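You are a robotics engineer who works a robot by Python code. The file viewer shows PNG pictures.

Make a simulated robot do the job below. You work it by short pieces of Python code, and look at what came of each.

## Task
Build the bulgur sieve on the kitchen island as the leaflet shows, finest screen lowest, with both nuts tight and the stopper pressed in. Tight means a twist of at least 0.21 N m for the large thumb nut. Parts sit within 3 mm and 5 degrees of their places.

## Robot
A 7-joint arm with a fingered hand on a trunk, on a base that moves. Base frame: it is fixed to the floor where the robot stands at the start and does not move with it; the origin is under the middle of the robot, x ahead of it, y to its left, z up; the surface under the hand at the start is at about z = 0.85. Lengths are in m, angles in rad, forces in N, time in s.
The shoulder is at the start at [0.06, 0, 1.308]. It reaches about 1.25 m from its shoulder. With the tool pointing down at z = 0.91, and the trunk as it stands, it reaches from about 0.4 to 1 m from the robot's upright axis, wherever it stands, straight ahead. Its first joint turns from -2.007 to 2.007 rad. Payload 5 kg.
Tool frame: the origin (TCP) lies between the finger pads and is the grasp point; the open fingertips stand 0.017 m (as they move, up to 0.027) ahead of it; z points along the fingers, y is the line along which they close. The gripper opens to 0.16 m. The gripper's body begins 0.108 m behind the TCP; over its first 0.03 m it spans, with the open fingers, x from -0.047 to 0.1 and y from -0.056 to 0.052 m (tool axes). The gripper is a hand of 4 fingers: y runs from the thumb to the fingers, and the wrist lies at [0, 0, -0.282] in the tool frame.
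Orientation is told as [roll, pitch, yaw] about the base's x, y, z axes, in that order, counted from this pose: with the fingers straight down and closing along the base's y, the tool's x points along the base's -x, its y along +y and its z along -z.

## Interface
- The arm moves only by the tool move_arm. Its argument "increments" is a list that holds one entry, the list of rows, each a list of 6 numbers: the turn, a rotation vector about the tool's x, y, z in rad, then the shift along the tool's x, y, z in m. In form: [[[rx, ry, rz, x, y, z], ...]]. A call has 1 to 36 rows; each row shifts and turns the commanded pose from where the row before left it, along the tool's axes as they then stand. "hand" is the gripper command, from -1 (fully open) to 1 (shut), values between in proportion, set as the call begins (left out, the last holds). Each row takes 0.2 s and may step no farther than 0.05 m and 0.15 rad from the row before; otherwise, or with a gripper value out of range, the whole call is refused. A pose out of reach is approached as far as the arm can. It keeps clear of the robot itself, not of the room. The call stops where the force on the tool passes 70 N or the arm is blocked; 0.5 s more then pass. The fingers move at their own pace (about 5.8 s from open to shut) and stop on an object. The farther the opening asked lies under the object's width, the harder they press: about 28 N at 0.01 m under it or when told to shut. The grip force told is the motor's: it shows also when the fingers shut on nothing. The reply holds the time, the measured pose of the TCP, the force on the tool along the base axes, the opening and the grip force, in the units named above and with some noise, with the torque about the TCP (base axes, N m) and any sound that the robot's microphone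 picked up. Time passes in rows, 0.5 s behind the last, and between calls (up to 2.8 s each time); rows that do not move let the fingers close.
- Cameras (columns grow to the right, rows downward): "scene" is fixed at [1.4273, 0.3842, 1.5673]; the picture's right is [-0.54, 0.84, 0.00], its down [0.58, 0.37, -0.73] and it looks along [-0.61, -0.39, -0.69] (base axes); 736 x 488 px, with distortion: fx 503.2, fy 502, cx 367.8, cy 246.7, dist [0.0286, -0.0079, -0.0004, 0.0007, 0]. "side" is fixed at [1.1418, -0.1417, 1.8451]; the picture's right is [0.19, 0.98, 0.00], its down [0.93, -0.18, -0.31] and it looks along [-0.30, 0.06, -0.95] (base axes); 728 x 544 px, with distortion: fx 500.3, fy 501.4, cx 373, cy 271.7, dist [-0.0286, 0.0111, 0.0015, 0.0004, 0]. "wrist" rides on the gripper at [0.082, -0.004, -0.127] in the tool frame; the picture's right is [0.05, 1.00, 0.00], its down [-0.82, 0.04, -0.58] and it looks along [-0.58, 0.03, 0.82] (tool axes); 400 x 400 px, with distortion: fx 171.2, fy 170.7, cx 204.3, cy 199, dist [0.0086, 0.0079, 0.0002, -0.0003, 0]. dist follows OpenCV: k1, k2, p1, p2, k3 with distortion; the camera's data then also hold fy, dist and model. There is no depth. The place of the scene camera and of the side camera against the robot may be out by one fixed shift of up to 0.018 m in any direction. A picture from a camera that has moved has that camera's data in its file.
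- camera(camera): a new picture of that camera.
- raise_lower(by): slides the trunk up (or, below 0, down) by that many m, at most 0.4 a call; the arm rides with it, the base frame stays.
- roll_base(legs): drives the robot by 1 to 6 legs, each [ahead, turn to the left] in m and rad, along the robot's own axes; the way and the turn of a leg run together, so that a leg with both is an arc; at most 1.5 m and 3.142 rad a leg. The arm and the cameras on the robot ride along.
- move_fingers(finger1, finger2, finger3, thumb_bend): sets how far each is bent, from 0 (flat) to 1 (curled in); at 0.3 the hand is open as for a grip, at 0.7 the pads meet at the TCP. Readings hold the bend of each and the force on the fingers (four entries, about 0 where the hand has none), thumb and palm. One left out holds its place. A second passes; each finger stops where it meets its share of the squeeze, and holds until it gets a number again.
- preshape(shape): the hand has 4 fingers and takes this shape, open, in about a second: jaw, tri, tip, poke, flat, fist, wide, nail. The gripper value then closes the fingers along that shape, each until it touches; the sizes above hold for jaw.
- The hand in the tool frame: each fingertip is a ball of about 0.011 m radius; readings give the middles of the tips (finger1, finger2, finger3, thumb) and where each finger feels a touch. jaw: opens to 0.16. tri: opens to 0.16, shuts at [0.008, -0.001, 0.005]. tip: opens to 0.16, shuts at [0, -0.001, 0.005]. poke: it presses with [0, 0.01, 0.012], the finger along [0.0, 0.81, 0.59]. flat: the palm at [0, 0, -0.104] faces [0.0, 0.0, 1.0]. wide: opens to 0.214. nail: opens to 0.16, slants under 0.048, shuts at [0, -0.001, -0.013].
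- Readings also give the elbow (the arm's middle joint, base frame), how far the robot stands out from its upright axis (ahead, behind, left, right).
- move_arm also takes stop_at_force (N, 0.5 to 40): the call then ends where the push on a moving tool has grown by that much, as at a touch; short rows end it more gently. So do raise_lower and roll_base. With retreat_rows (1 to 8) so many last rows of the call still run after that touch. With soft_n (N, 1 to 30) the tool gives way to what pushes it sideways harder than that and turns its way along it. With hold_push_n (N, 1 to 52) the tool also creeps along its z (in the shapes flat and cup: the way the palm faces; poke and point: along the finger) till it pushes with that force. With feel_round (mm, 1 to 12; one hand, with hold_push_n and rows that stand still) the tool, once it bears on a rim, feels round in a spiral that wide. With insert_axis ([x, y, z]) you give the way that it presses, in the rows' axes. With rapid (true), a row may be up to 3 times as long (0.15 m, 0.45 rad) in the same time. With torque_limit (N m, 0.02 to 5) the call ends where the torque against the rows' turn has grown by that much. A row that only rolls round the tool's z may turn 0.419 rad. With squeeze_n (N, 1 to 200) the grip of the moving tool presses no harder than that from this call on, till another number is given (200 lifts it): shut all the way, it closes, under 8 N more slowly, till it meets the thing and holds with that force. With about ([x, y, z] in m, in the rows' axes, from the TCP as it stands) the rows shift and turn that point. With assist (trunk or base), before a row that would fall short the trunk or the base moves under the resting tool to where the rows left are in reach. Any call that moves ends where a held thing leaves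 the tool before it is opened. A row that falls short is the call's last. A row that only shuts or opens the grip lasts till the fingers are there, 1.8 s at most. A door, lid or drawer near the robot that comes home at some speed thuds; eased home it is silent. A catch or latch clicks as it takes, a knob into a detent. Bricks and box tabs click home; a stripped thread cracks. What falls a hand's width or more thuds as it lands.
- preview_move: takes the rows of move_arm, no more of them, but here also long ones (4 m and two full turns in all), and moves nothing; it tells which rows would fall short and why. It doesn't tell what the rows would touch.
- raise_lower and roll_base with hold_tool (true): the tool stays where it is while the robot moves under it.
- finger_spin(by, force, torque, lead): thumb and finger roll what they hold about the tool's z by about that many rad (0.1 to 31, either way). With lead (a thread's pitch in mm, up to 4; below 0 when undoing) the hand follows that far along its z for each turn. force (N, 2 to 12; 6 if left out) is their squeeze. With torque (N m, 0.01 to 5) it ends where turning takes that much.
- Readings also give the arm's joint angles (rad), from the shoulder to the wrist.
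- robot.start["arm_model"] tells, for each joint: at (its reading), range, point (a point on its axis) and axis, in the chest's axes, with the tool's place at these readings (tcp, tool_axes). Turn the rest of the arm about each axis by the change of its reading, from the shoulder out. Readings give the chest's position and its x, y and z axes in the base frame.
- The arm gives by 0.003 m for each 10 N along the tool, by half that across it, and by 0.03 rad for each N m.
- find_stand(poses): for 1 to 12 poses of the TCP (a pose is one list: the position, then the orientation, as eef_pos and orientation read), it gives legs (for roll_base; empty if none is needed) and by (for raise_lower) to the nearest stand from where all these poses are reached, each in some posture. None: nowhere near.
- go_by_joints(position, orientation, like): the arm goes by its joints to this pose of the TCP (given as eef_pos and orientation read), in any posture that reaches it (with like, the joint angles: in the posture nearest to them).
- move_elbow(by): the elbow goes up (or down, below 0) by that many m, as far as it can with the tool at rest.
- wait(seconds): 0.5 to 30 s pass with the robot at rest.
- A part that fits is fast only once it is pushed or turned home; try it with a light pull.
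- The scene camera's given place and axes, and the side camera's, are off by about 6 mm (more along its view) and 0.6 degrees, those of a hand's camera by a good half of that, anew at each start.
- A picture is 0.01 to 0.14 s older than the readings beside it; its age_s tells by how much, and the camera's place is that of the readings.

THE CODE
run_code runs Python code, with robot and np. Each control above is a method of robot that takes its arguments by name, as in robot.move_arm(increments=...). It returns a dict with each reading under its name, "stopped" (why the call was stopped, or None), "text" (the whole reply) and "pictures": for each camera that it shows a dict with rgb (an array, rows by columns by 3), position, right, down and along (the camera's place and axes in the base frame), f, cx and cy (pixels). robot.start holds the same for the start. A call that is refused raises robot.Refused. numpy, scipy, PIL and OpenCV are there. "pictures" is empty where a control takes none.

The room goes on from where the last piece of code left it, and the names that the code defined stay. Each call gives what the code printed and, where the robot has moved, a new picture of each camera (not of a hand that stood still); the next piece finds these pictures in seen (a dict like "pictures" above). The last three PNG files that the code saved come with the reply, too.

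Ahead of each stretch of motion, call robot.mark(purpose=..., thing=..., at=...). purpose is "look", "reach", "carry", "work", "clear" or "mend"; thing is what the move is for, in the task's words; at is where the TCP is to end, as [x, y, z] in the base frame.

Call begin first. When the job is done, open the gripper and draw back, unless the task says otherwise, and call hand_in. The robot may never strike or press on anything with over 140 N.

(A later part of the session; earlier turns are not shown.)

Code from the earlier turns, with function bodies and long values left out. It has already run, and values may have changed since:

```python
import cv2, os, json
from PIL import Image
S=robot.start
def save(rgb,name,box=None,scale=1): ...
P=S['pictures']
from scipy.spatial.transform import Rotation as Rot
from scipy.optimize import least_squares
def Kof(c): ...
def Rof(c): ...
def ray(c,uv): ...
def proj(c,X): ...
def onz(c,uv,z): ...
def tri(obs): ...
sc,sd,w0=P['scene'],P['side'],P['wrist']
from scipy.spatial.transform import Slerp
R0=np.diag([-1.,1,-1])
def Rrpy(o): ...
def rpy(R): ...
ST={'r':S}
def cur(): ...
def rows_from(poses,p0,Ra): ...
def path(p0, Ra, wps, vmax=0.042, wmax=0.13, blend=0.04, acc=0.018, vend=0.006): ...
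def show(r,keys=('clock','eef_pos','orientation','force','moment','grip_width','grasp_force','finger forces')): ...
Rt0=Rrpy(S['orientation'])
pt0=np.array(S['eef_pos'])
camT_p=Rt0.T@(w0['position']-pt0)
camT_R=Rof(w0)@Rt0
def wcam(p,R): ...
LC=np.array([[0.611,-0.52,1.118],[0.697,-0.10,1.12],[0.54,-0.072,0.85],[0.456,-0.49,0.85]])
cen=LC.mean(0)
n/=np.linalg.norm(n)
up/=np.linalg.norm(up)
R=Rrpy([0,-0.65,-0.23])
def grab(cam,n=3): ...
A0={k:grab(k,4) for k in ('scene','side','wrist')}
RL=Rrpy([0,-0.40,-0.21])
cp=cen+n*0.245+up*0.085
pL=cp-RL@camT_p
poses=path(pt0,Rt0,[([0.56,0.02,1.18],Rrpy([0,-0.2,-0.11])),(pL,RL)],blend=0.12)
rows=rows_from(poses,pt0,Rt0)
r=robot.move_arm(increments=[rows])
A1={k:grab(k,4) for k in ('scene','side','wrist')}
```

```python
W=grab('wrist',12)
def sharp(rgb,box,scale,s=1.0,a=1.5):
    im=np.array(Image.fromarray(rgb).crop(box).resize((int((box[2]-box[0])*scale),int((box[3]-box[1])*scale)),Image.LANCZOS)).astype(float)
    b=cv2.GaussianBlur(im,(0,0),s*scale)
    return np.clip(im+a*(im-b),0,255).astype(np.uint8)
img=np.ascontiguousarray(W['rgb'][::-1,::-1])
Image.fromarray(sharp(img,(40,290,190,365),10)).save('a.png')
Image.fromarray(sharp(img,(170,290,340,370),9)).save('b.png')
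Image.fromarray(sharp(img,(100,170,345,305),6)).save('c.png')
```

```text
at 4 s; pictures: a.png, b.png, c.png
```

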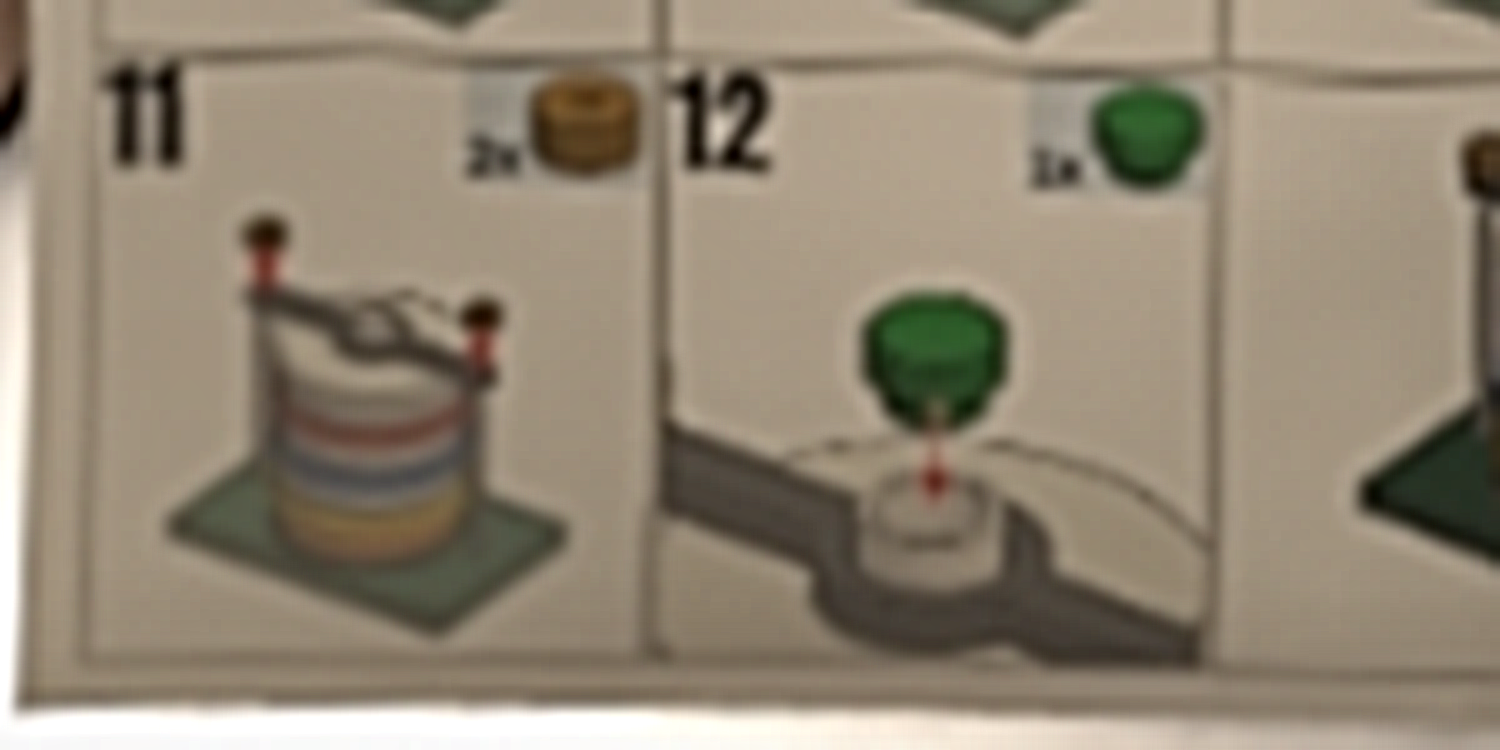

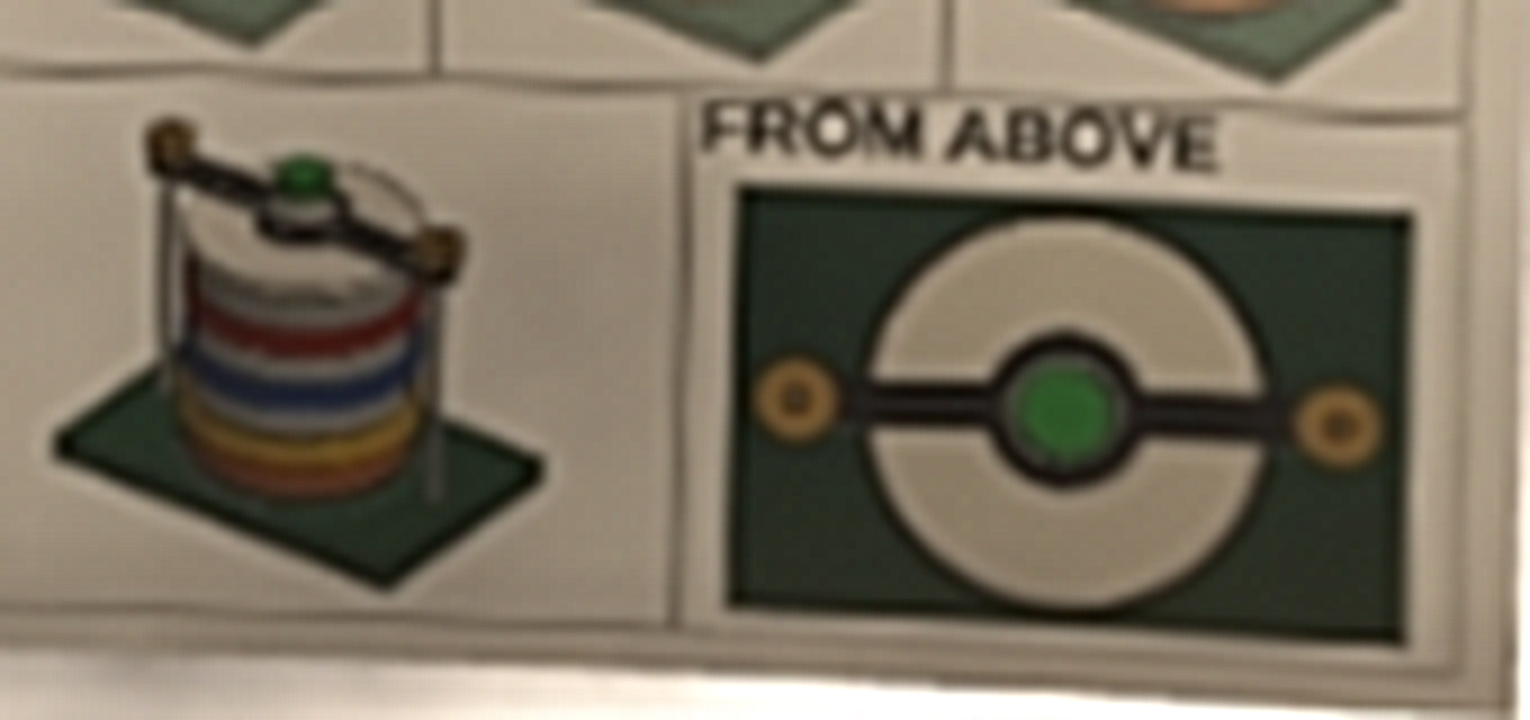

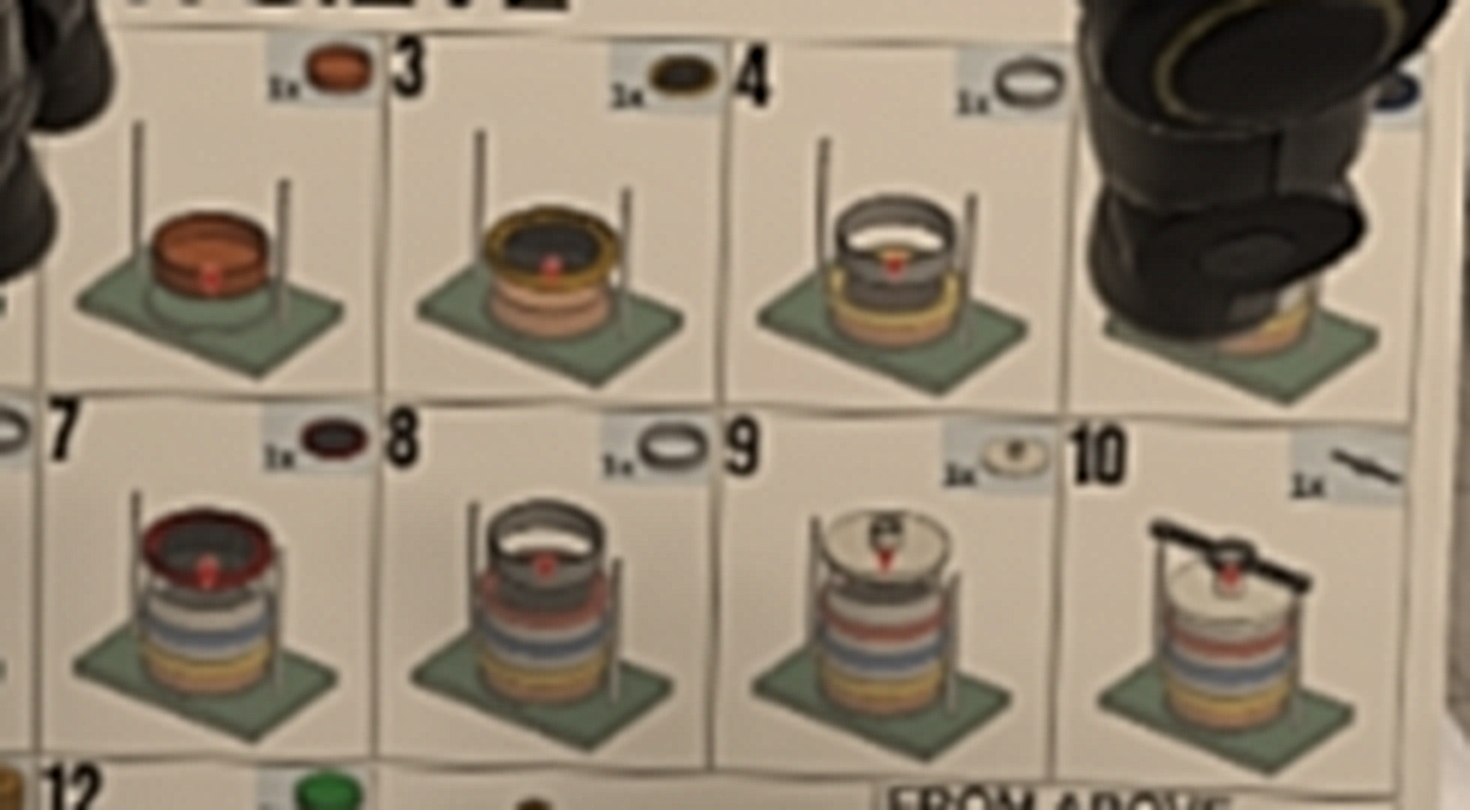

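```python
def tiles(items,name,h=10,scale=12,cols=6):
    out=[]
    for c,uv,lab in items:
        u,v=uv;M=np.array([[1/scale,0,u-h],[0,1/scale,v-h]])
        t=cv2.warpAffine(np.ascontiguousarray(c['rgb']),M,(2*h*scale,2*h*scale),flags=cv2.INTER_CUBIC|cv2.WARP_INVERSE_MAP)
        cv2.drawMarker(t,(h*scale,h*scale),(255,0,255),cv2.MARKER_CROSS,9,1)
        cv2.putText(t,lab,(3,14),0,0.45,(0,255,255),1);cv2.rectangle(t,(0,0),(2*h*scale-1,2*h*scale-1),(0,0,0),1)
        out.append(t)
    while len(out)%cols: out.append(out[0]*0)
    Image.fromarray(np.vstack([np.hstack(out[i:i+cols]) for i in range(0,len(out),cols)])).save(name)
CAM={'sc':A0['scene'],'sd':A0['side'],'w0':A0['wrist'],'w1':W}
PT={'nut1':{'sd':(391.9,171.1),'sc':(424.5,195.5),'w0':(78.5,69.8),'w1':(392,89.5)},
'nut2':{'sd':(444.3,215.3),'sc':(434.25,242),'w0':(135.2,135.5),'w1':(397,141.7)},
'barA':{'sd':(386.7,219.3),'sc':(386.5,218),'w0':(83.2,126.2)},
'barB':{'sd':(448.3,167.3),'sc':(473.75,218.5),'w0':(142.5,80.5)},
'stop':{'sd':(457.5,288.3),'sc':(387.5,288.5),'w0':(140.5,191.5)},
'spout':{'sd':(486.7,187.9),'sc':(488.75,242),'w0':(173.2,122.5)},
'mat0':{'sd':(379.7,164.5),'w0':(66.2,49.8),'w1':(384,64.5)},
'mat1':{'sd':(580.7,163.7),'sc':(614,291.5),'w0':(274.3,107.3)},
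'mat2':{'sd':(611.5,361.5),'sc':(478.3,468)},
'mat3':{'sd':(382.8,364.5),'sc':(273.7,299.5)},
'tab1':{'sd':(593,131.5),'sc':(656,282),'w0':(312.5,64.3)},
'tab3':{'sd':(82,402.5),'sc':(91,188.5)},
'lfTL':{'sd':(90.2,151.5),'sc':(230.3,36),'w1':(52,244)},
'lfTR':{'sd':(342.7,149.8),'sc':(363.7,95.8)},
'lfF1':{'sd':(349,233.7),'sc':(352,213)},
'lfF2':{'sd':(152,234.5),'sc':(237,142)},
'lfBR':{'sd':(349.5,154.5),'sc':(407.8,174.5),'w1':(358,38.8)},
'rod1':{'sd':(219,307.3),'sc':(196.7,138.5)},
'rod2':{'sd':(331.2,303.5),'sc':(258.7,177.3),'w0':(4,239.8)},
'b0':{'sd':(235.3,293),'sc':(238.3,191)},
'b1':{'sd':(349.3,289.3),'sc':(308,237.5),'w0':(65.5,173.5)},
'b2':{'sd':(350.3,363.5),'sc':(250.7,276.5)},
'b3':{'sd':(230.8,366.3),'sc':(181.3,224)},
}
it=[(CAM[c],uv,k+' '+c) for k,o in PT.items() for c,uv in o.items()]
tiles(it[:30],'a.png');tiles(it[30:],'b.png')
```

```text
at 4 s; pictures: a.png, b.png
```

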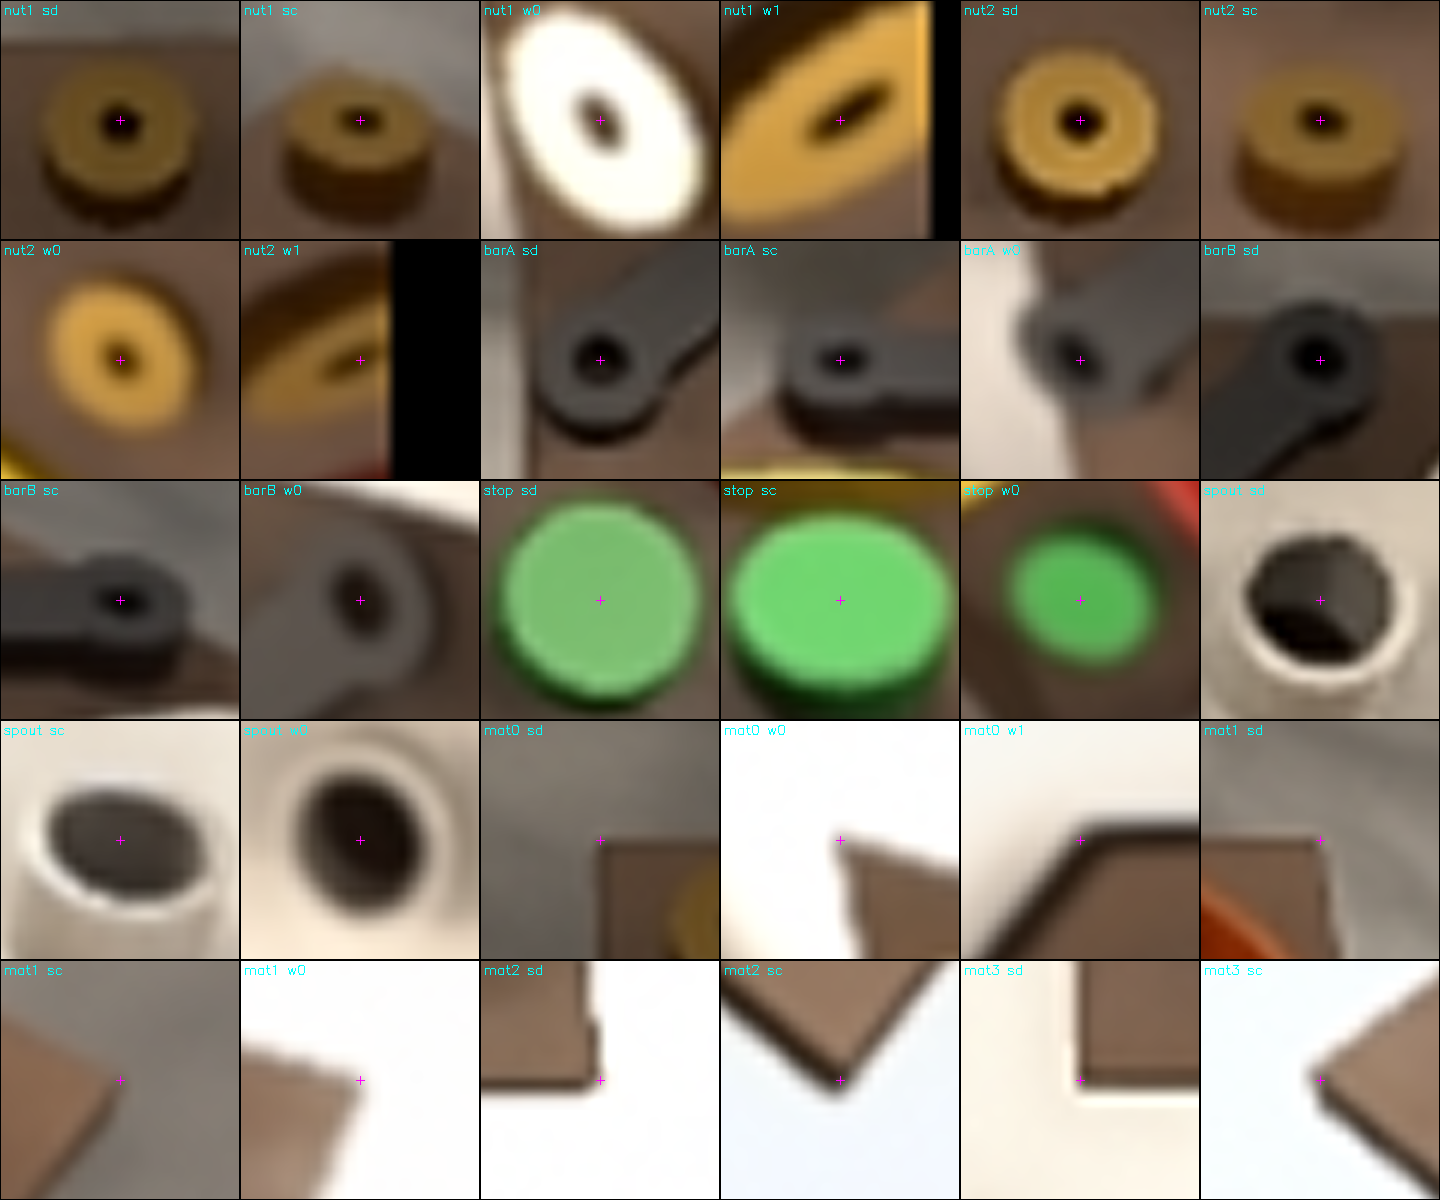

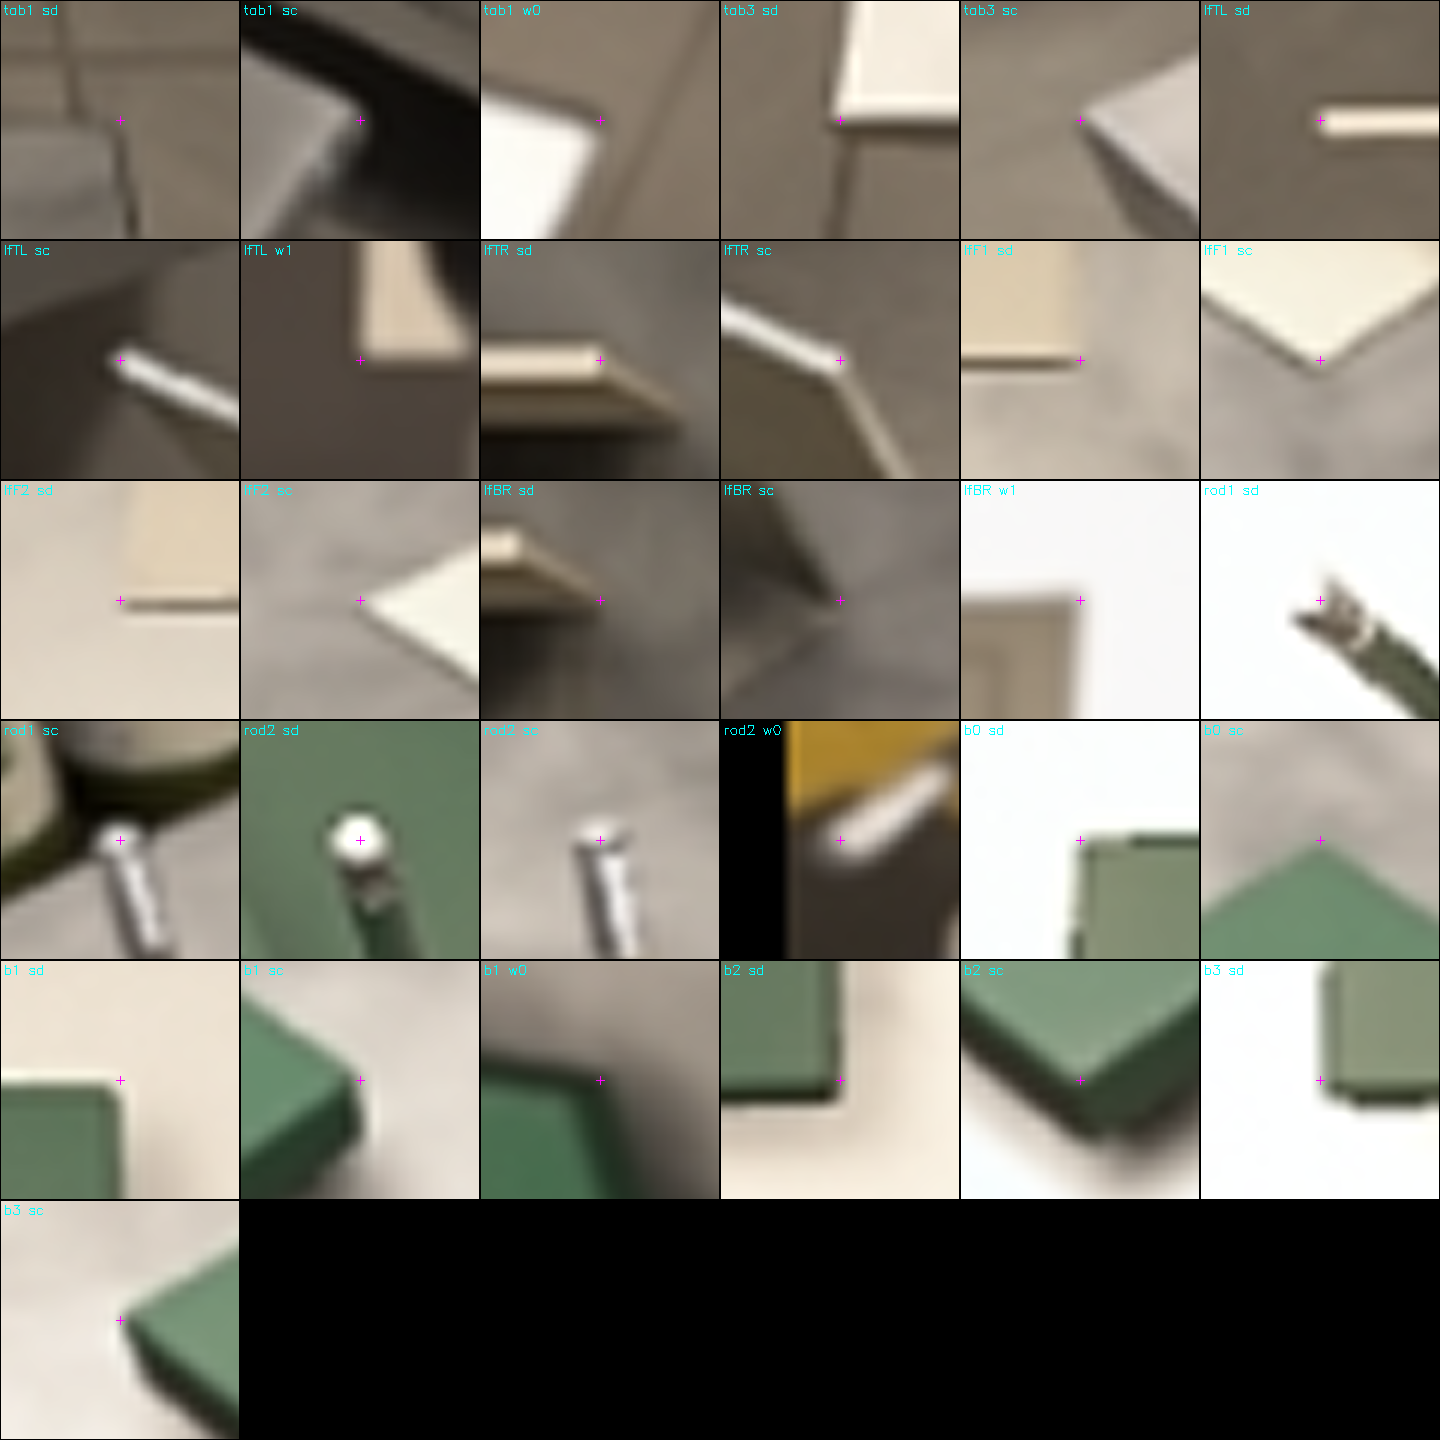

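```python
def adj(k,c,du,dv): PT[k][c]=(PT[k][c][0]+du,PT[k][c][1]+dv)
adj('nut1','sd',0,0.2);adj('nut1','w1',0.8,-0.6);adj('nut2','w1',-0.2,0);adj('nut2','sc',0.2,0);adj('barA','w0',-0.2,0);adj('barB','w0',-0.3,0.2);adj('barB','sd',-0.1,-0.2)
adj('stop','w0',0,-0.3);adj('spout','sc',0.4,0.4);adj('spout','w0',0,0.2);adj('mat0','w0',-0.3,-0.4);adj('mat0','w1',1.0,0.4);adj('mat2','sd',-0.3,0);adj('mat2','sc',-0.2,-0.7);adj('mat3','sd',0,-0.6);adj('mat3','sc',-0.5,-0.4)
adj('tab1','sd',-0.7,0.5);adj('tab1','sc',0,-0.7);adj('tab1','w0',0,0.8);adj('tab3','sd',-0.4,-0.1);adj('lfBR','sc',0.3,0.7);adj('lfBR','sd',0,0.5);adj('rod2','sd',-0.2,-0.2);adj('rod2','sc',0,-0.6);adj('rod1','sc',0,-0.1);adj('rod1','sd',-0.2,-0.2);adj('rod2','w0',0.3,0)
adj('b1','sd',0,0.4);adj('b1','sc',-0.2,-0.2);adj('b1','w0',-2.3,1.0);adj('b3','sd',0.3,0.7);adj('b2','sd',0,0.5)
def corr(c,x):
    c=dict(c);A=Rof(c);c['position']=np.array(c['position'])+A.T@x[:3]
    A2=Rot.from_rotvec(x[3:6]).as_matrix().T@A;c['right'],c['down'],c['along']=A2;return c
def ortho(c):
    U,_,V=np.linalg.svd(Rof(c));c['right'],c['down'],c['along']=U@V;return c
for c in CAM.values(): ortho(c)
SAMEZ=[['mat0','mat1','mat2','mat3'],['b0','b1','b2','b3'],['nut1','nut2'],['rod1','rod2'],['tab1','tab3'],['barA','barB'],['lfTL','lfTR'],['lfF1','lfF2']]
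CAL={'sc':np.zeros(6),'sd':np.zeros(6),'w':np.zeros(6)}
XP={k:tri([(CAM[c],uv) for c,uv in o.items()])[0] for k,o in PT.items()}
CIR={};COBS={};CSAME=[];CCON=[]
def cc(name,cal=None):
    cal=cal or CAL
    if name[0]=='w':
        c=corr(CAM[name],cal['w'])
        return corr(c,cal[name]) if name in cal else c
    return corr(CAM[name],cal[name[:2]])
def circ_res(c,q,uv):
    X=onz(c,uv,q[2]);d=X[:,:2]-q[:2];a=np.arctan2(d[:,1],d[:,0])
    Y=np.c_[q[0]+q[3]*np.cos(a),q[1]+q[3]*np.sin(a),np.full(len(a),q[2])]
    p=proj(c,Y);t=proj(c,Y+1e-4*np.c_[-np.sin(a),np.cos(a),0*a])-p;t/=np.linalg.norm(t,axis=1)[:,None]
    e=uv-p;return e[:,0]*t[:,1]-e[:,1]*t[:,0]
ZPRI={}
def BA(verbose=True):
    for k in CAM:
        if k[0]=='w' and k not in CAL: CAL[k]=np.zeros(6)
    ck=list(CAL);pk=list(PT);qk=[k for k in CIR if COBS.get(k)]
    x0=np.concatenate([CAL[k] for k in ck]+[XP[k] for k in pk]+[CIR[k] for k in qk])
    def un(x):
        cal={k:x[6*i:6*i+6] for i,k in enumerate(ck)};o=6*len(ck)
        xp={k:x[o+3*i:o+3*i+3] for i,k in enumerate(pk)};o+=3*len(pk)
        q={k:x[o+4*i:o+4*i+4] for i,k in enumerate(qk)}
        return cal,xp,q
    def f(x):
        cal,xp,q=un(x);cs={k:cc(k,cal) for k in CAM};res=[]
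        for cn,c in cs.items():
            ks=[k for k in pk if cn in PT[k]]
            if ks: res.append(((proj(c,[xp[k] for k in ks])-np.array([PT[k][cn] for k in ks]))/0.4).ravel())
        for k in qk:
            for cn,uv in COBS[k].items(): res.append(circ_res(cs[cn],q[k],uv)/0.35*np.sqrt(min(1,8/len(uv))))
        for g in SAMEZ:
            z=np.array([xp[k][2] for k in g]);res.append((z-z.mean())/0.0003)
        for g in CSAME:
            z=np.array([q[k][2:] for k in g]);res.append(((z-z.mean(0))/0.0002).ravel())
        for a,b in CCON:
            res.append((q[a][:2]-(q[b][:2] if b in q else xp[b][:2]))/0.0002)
        for k,(z,s) in ZPRI.items(): res.append([((q[k] if k in q else xp[k])[2]-z)/s])
        for k in ck:
            s=[0.012]*3+[0.01]*3 if k in('sc','sd') else [0.003]*3+[0.006]*3 if k=='w' else [0.0004]*3+[0.001]*3
            res.append(cal[k]/s)
        return np.concatenate(res)
    sol=least_squares(f,x0,x_scale=0.001,loss='soft_l1',f_scale=2,max_nfev=25)
    cal,xp,q=un(sol.x);CAL.update(cal);XP.update(xp);CIR.update(q)
    sdv=np.sqrt(np.diag(np.linalg.inv(sol.jac.T@sol.jac)));scal,sxp,sq=un(sdv)
    print('cost',sol.cost,len(sol.fun))
    if verbose:
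        for k in ck: print(k,CAL[k],scal[k])
        for k in pk: print(k,XP[k],sxp[k],{c:np.round(proj(cc(c),XP[k])[0]-uv,1).tolist() for c,uv in PT[k].items()})
        for k in qk: print(k,CIR[k],sq[k],{c:round(float(np.sqrt(np.mean(circ_res(cc(c),CIR[k],uv)**2))),2) for c,uv in COBS[k].items()})
BA()
print(np.linalg.norm(XP['rod1']-XP['rod2']),np.linalg.norm(XP['barA']-XP['barB']))
```

```text
cost 19.819342743066898 172
sc [ 0.01   -0.0024  0.004  -0.0041 -0.0042  0.0043] [0.0045 0.0042 0.0035 0.0025 0.0029 0.0022]
sd [ 0.0083 -0.0076  0.0067  0.002  -0.002  -0.0069] [0.0045 0.0041 0.0035 0.003  0.0027 0.0028]
w [-0.0017 -0.0003 -0.004  -0.0061 -0.0005  0.0027] [0.0029 0.0026 0.0028 0.0034 0.0028 0.0025]
w0 [-0.      0.0002 -0.0001 -0.0004 -0.0003 -0.0004] [0.0004 0.0004 0.0004 0.001  0.001  0.001 ]
w1 [ 0.     -0.0002  0.      0.0002  0.0003  0.0005] [0.0004 0.0004 0.0004 0.001  0.001  0.001 ]
nut1 [0.6065 0.0093 0.8737] [0.0026 0.0033 0.0031] {'sd': [-0.0, 0.2], 'sc': [-0.0, 0.1], 'w0': [-0.1, -0.0], 'w1': [0.1, -0.1]}
nut2 [0.729  0.0981 0.8736] [0.0026 0.0034 0.0031] {'sd': [0.1, -0.0], 'sc': [0.0, -0.0], 'w0': [0.0, -0.3], 'w1': [-0.1, 0.3]}
barA [ 0.715  -0.0233  0.8713] [0.0026 0.0034 0.0032] {'sd': [0.0, 0.2], 'sc': [-0.0, -0.0], 'w0': [0.0, -0.2]}
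barB [0.617  0.1332 0.8713] [0.0026 0.0033 0.0032] {'sd': [-0.1, -0.1], 'sc': [0.1, -0.1], 'w0': [0.0, 0.1]}
stop [0.8914 0.0861 0.88  ] [0.0028 0.0035 0.0033] {'sd': [0.0, -0.1], 'sc': [-0.2, 0.0], 'w0': [0.1, -0.0]}
spout [0.6914 0.1962 0.8922] [0.0026 0.0033 0.0032] {'sd': [-0.1, -0.0], 'sc': [0.2, 0.1], 'w0': [-0.2, 0.1]}
mat0 [ 0.5765 -0.0127  0.856 ] [0.0026 0.0033 0.0031] {'sd': [-0.5, 0.9], 'w0': [-0.1, 0.1], 'w1': [0.4, -0.1]}
mat1 [0.6538 0.4315 0.856 ] [0.0028 0.0034 0.0031] {'sd': [-0.4, -0.1], 'sc': [0.0, 0.3], 'w0': [0.2, 0.1]}
mat2 [1.0877 0.3541 0.8559] [0.0031 0.0038 0.0031] {'sd': [0.0, 0.4], 'sc': [0.2, -0.2]}
mat3 [ 1.0082 -0.0883  0.8559] [0.0029 0.0037 0.0031] {'sd': [0.1, 0.1], 'sc': [0.0, -0.2]}
tab1 [0.5739 0.4916 0.8464] [0.0029 0.0034 0.0033] {'sd': [0.1, -0.3], 'sc': [-0.1, 0.1], 'w0': [-0.1, 0.0]}
tab3 [ 0.9727 -0.6781  0.8464] [0.0036 0.0044 0.0033] {'sd': [-0.0, 0.1], 'sc': [0.2, -0.0]}
lfTL [ 0.6081 -0.5131  1.1175] [0.003  0.0035 0.0029] {'sd': [0.1, 0.2], 'sc': [-0.1, -0.5], 'w1': [0.0, -0.3]}
lfTR [ 0.6847 -0.098   1.1173] [0.0029 0.0033 0.0029] {'sd': [0.2, 0.0], 'sc': [-0.1, -0.3]}
lfF1 [ 0.7251 -0.1063  0.8549] [0.0029 0.0034 0.0034] {'sd': [0.2, -0.2], 'sc': [-0.3, -0.0]}
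lfF2 [ 0.6484 -0.5212  0.8549] [0.0032 0.0039 0.0034] {'sd': [-0.0, -0.1], 'sc': [-0.0, 0.2]}
lfBR [ 0.5355 -0.0717  0.8546] [0.0025 0.0032 0.0031] {'sd': [0.5, -0.8], 'sc': [0.0, 0.1], 'w1': [-0.3, 0.0]}
rod1 [ 0.8937 -0.3423  1.051 ] [0.003  0.0036 0.0032] {'sd': [-0.2, -0.2], 'sc': [0.0, 0.6]}
rod2 [ 0.9214 -0.1611  1.0507] [0.0029 0.0035 0.0031] {'sd': [0.0, -0.0], 'sc': [0.0, -0.1], 'w0': [-0.1, 0.3]}
b0 [ 0.8157 -0.3546  0.8705] [0.003  0.0036 0.0032] {'sd': [-0.1, -0.2], 'sc': [-0.1, 0.4]}
b1 [ 0.852  -0.1274  0.8704] [0.0028 0.0035 0.0032] {'sd': [-0.1, 0.1], 'sc': [0.2, -0.2], 'w0': [0.0, 0.2]}
b2 [ 0.9979 -0.1505  0.8705] [0.003  0.0037 0.0032] {'sd': [-0.0, -0.3], 'sc': [-0.2, 0.3]}
b3 [ 0.9623 -0.3773  0.8704] [0.0032 0.0038 0.0032] {'sd': [0.1, 0.1], 'sc': [0.0, -0.3]}
0.18322562097612585 0.18466382025291495
at 4 s; pictures: none, as the robot has not moved
```

```python
from scipy.ndimage import map_coordinates, gaussian_filter1d
def cpts(q,a): return np.c_[q[0]+q[3]*np.cos(a),q[1]+q[3]*np.sin(a),np.full(len(a),q[2])]
def overlay(c,curves,box,scale,name=None,dots=()):
    x0,y0,x1,y1=box
    M=np.array([[1/scale,0,x0],[0,1/scale,y0]])
    t=cv2.warpAffine(np.ascontiguousarray(c['rgb']),M,(int((x1-x0)*scale),int((y1-y0)*scale)),flags=cv2.INTER_CUBIC|cv2.WARP_INVERSE_MAP)
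    cols=[(255,0,255),(0,255,255),(0,255,0),(255,128,0),(80,80,255),(255,0,0)]
    for i,q in enumerate(curves):
        q=np.array(q,float)
        X=cpts(q,np.linspace(0,2*np.pi,int(np.clip(q[3]*1500,16,90)),endpoint=False)) if q.ndim==1 and len(q)==4 else np.atleast_2d(q)
        for u in (proj(c,X)-[x0,y0])*scale:
            if np.all(np.abs(u)<1e4): cv2.circle(t,(int(round(u[0])),int(round(u[1]))),1,cols[i%6],-1)
    for uv in dots:
        for u in (np.atleast_2d(uv)-[x0,y0])*scale: cv2.circle(t,(int(round(u[0])),int(round(u[1]))),2,(255,255,0),1)
    if name: Image.fromarray(t).save(name)
    return t
def around(c,X,h): 
    u,v=proj(c,np.array(X)[:3])[0];return (u-h,v-h,u+h,v+h)
def edges(c,q,mode='edge',w=2.0,n=72,arc=None,minc=6):
    a=np.linspace(0,2*np.pi,n,endpoint=False)
    if arc is not None:
        a0=np.arctan2(c['position'][1]-q[1],c['position'][0]-q[0])
        a=a0+np.radians(np.linspace(arc[0],arc[1],n//2))
    p=proj(c,cpts(q,a));t=proj(c,cpts(q,a+1e-3))-p;t/=np.linalg.norm(t,axis=1)[:,None];nn=np.c_[t[:,1],-t[:,0]]
    s=np.arange(-w-2,w+2.01,0.1);out=[];img=c['rgb'].astype(np.float32);H,Wd=img.shape[:2]
    xy=(p[:,None,:]+s[None,:,None]*nn[:,None,:])
    V=np.stack([map_coordinates(img[...,k],[xy[...,1],xy[...,0]],order=3,mode='nearest') for k in range(3)],-1)
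    for i in range(len(a)):
        if not(3<p[i,0]<Wd-4 and 3<p[i,1]<H-4):continue
        v=V[i]
        if mode=='edge': g=np.linalg.norm(gaussian_filter1d(v,5,axis=0,order=1),axis=1)*10
        elif mode=='ridge': g=-gaussian_filter1d(v.mean(1),9,order=2)*100
        elif mode=='dark': g=gaussian_filter1d(v.mean(1),7,order=2)*100
        else: g=np.abs(gaussian_filter1d(v@np.array(mode),5,order=1))*10
        m=np.abs(s)<=w;gg=np.where(m,g,-1e9);j=gg.argmax()
        if abs(s[j])<w-0.11 and g[j]>minc: out.append(p[i]+s[j]*nn[i])
    return np.array(out).reshape(-1,2)
def fitc(q,obs,fix=()):
    q=np.array(q,float);fr=[i for i in range(4) if i not in fix]
    def f(x):
        qq=q.copy();qq[fr]=x
        return np.concatenate([circ_res(c,qq,uv) for c,uv in obs if len(uv)])
    s=least_squares(f,q[fr],x_scale=0.001,loss='soft_l1',f_scale=0.3);q[fr]=s.x
    return q,float(np.median(np.abs(s.fun)))
def track(q,cams,mode='edge',ws=(3,2,1.5),arc=None,fix=()):
    for w in ws:
        obs=[(c,edges(c,q,mode,w,arc=arc)) for c in cams];q,e=fitc(q,obs,fix)
    obs=[(c,uv[np.abs(circ_res(c,q,uv))<0.9] if len(uv) else uv) for c,uv in obs]
    return q,e,obs
Cs,Cd,Cw=cc('sc'),cc('sd'),cc('w0')
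def sdp(x,y): return (370+x/5-.5,150+y/5-.5)
def scp(x,y): return (270+x/4-.5,180+y/4-.5)
init={'ringA':(sdp(267,863),scp(248,427),0.0585,'ridge'),'ringB':(sdp(646,858),scp(496,608),0.0585,'ridge'),'ringC':(sdp(1024,854),scp(793,829),0.0585,'ridge'),
'pan':(sdp(932,192),scp(1160,411),0.0585,'ridge'),
'yel':(sdp(248,530),scp(458,288),0.066,'edge'),'red':(sdp(607,525),scp(701,442),0.066,'edge'),'blu':(sdp(963,523),scp(987,625),0.066,'edge'),'lid':(sdp(576,218),scp(873,288),0.066,'edge')}
Q={}
for k,(a,b,r_,m) in init.items():
    X,e=tri([(Cd,a),(Cs,b)]);q=np.r_[X,r_]
    q2,e2,obs=track(q,[Cd,Cs,Cw],m,arc=None if m=='ridge' else (85,275));Q[k]=q2
    print(k,X,q2,round(e2,2),[len(o[1]) for o in obs])
overlay(Cd,list(Q.values()),(375,155,620,370),6,'a.png');overlay(Cs,list(Q.values()),(285,215,610,440),5,'b.png');overlay(Cw,list(Q.values()),(70,70,280,245),7,'c.png');
```

```text
ringA [0.9474 0.0021 0.8881] [0.9468 0.0016 0.8912 0.0599] 0.1 [72, 72, 23]
ringB [0.9729 0.1475 0.8876] [0.973  0.1469 0.8914 0.0599] 0.11 [72, 72, 54]
ringC [0.9989 0.2938 0.886 ] [0.9986 0.292  0.8907 0.0599] 0.11 [72, 72, 50]
pan [0.7167 0.3429 0.888 ] [0.7168 0.3422 0.8922 0.0603] 0.24 [54, 43, 71]
yel [0.8068 0.0266 0.873 ] [0.807  0.0262 0.8762 0.0685] 0.13 [36, 35, 24]
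red [0.8319 0.1727 0.8722] [0.8363 0.1701 0.8704 0.0698] 0.22 [28, 26, 36]
blu [0.8578 0.3189 0.8707] [0.8627 0.3178 0.8713 0.0691] 0.23 [20, 26, 30]
lid [0.6917 0.1972 0.8682] [0.6921 0.1962 0.8706 0.0675] 0.1 [36, 36, 36]
at 4 s; pictures: a.png, b.png, c.png
```

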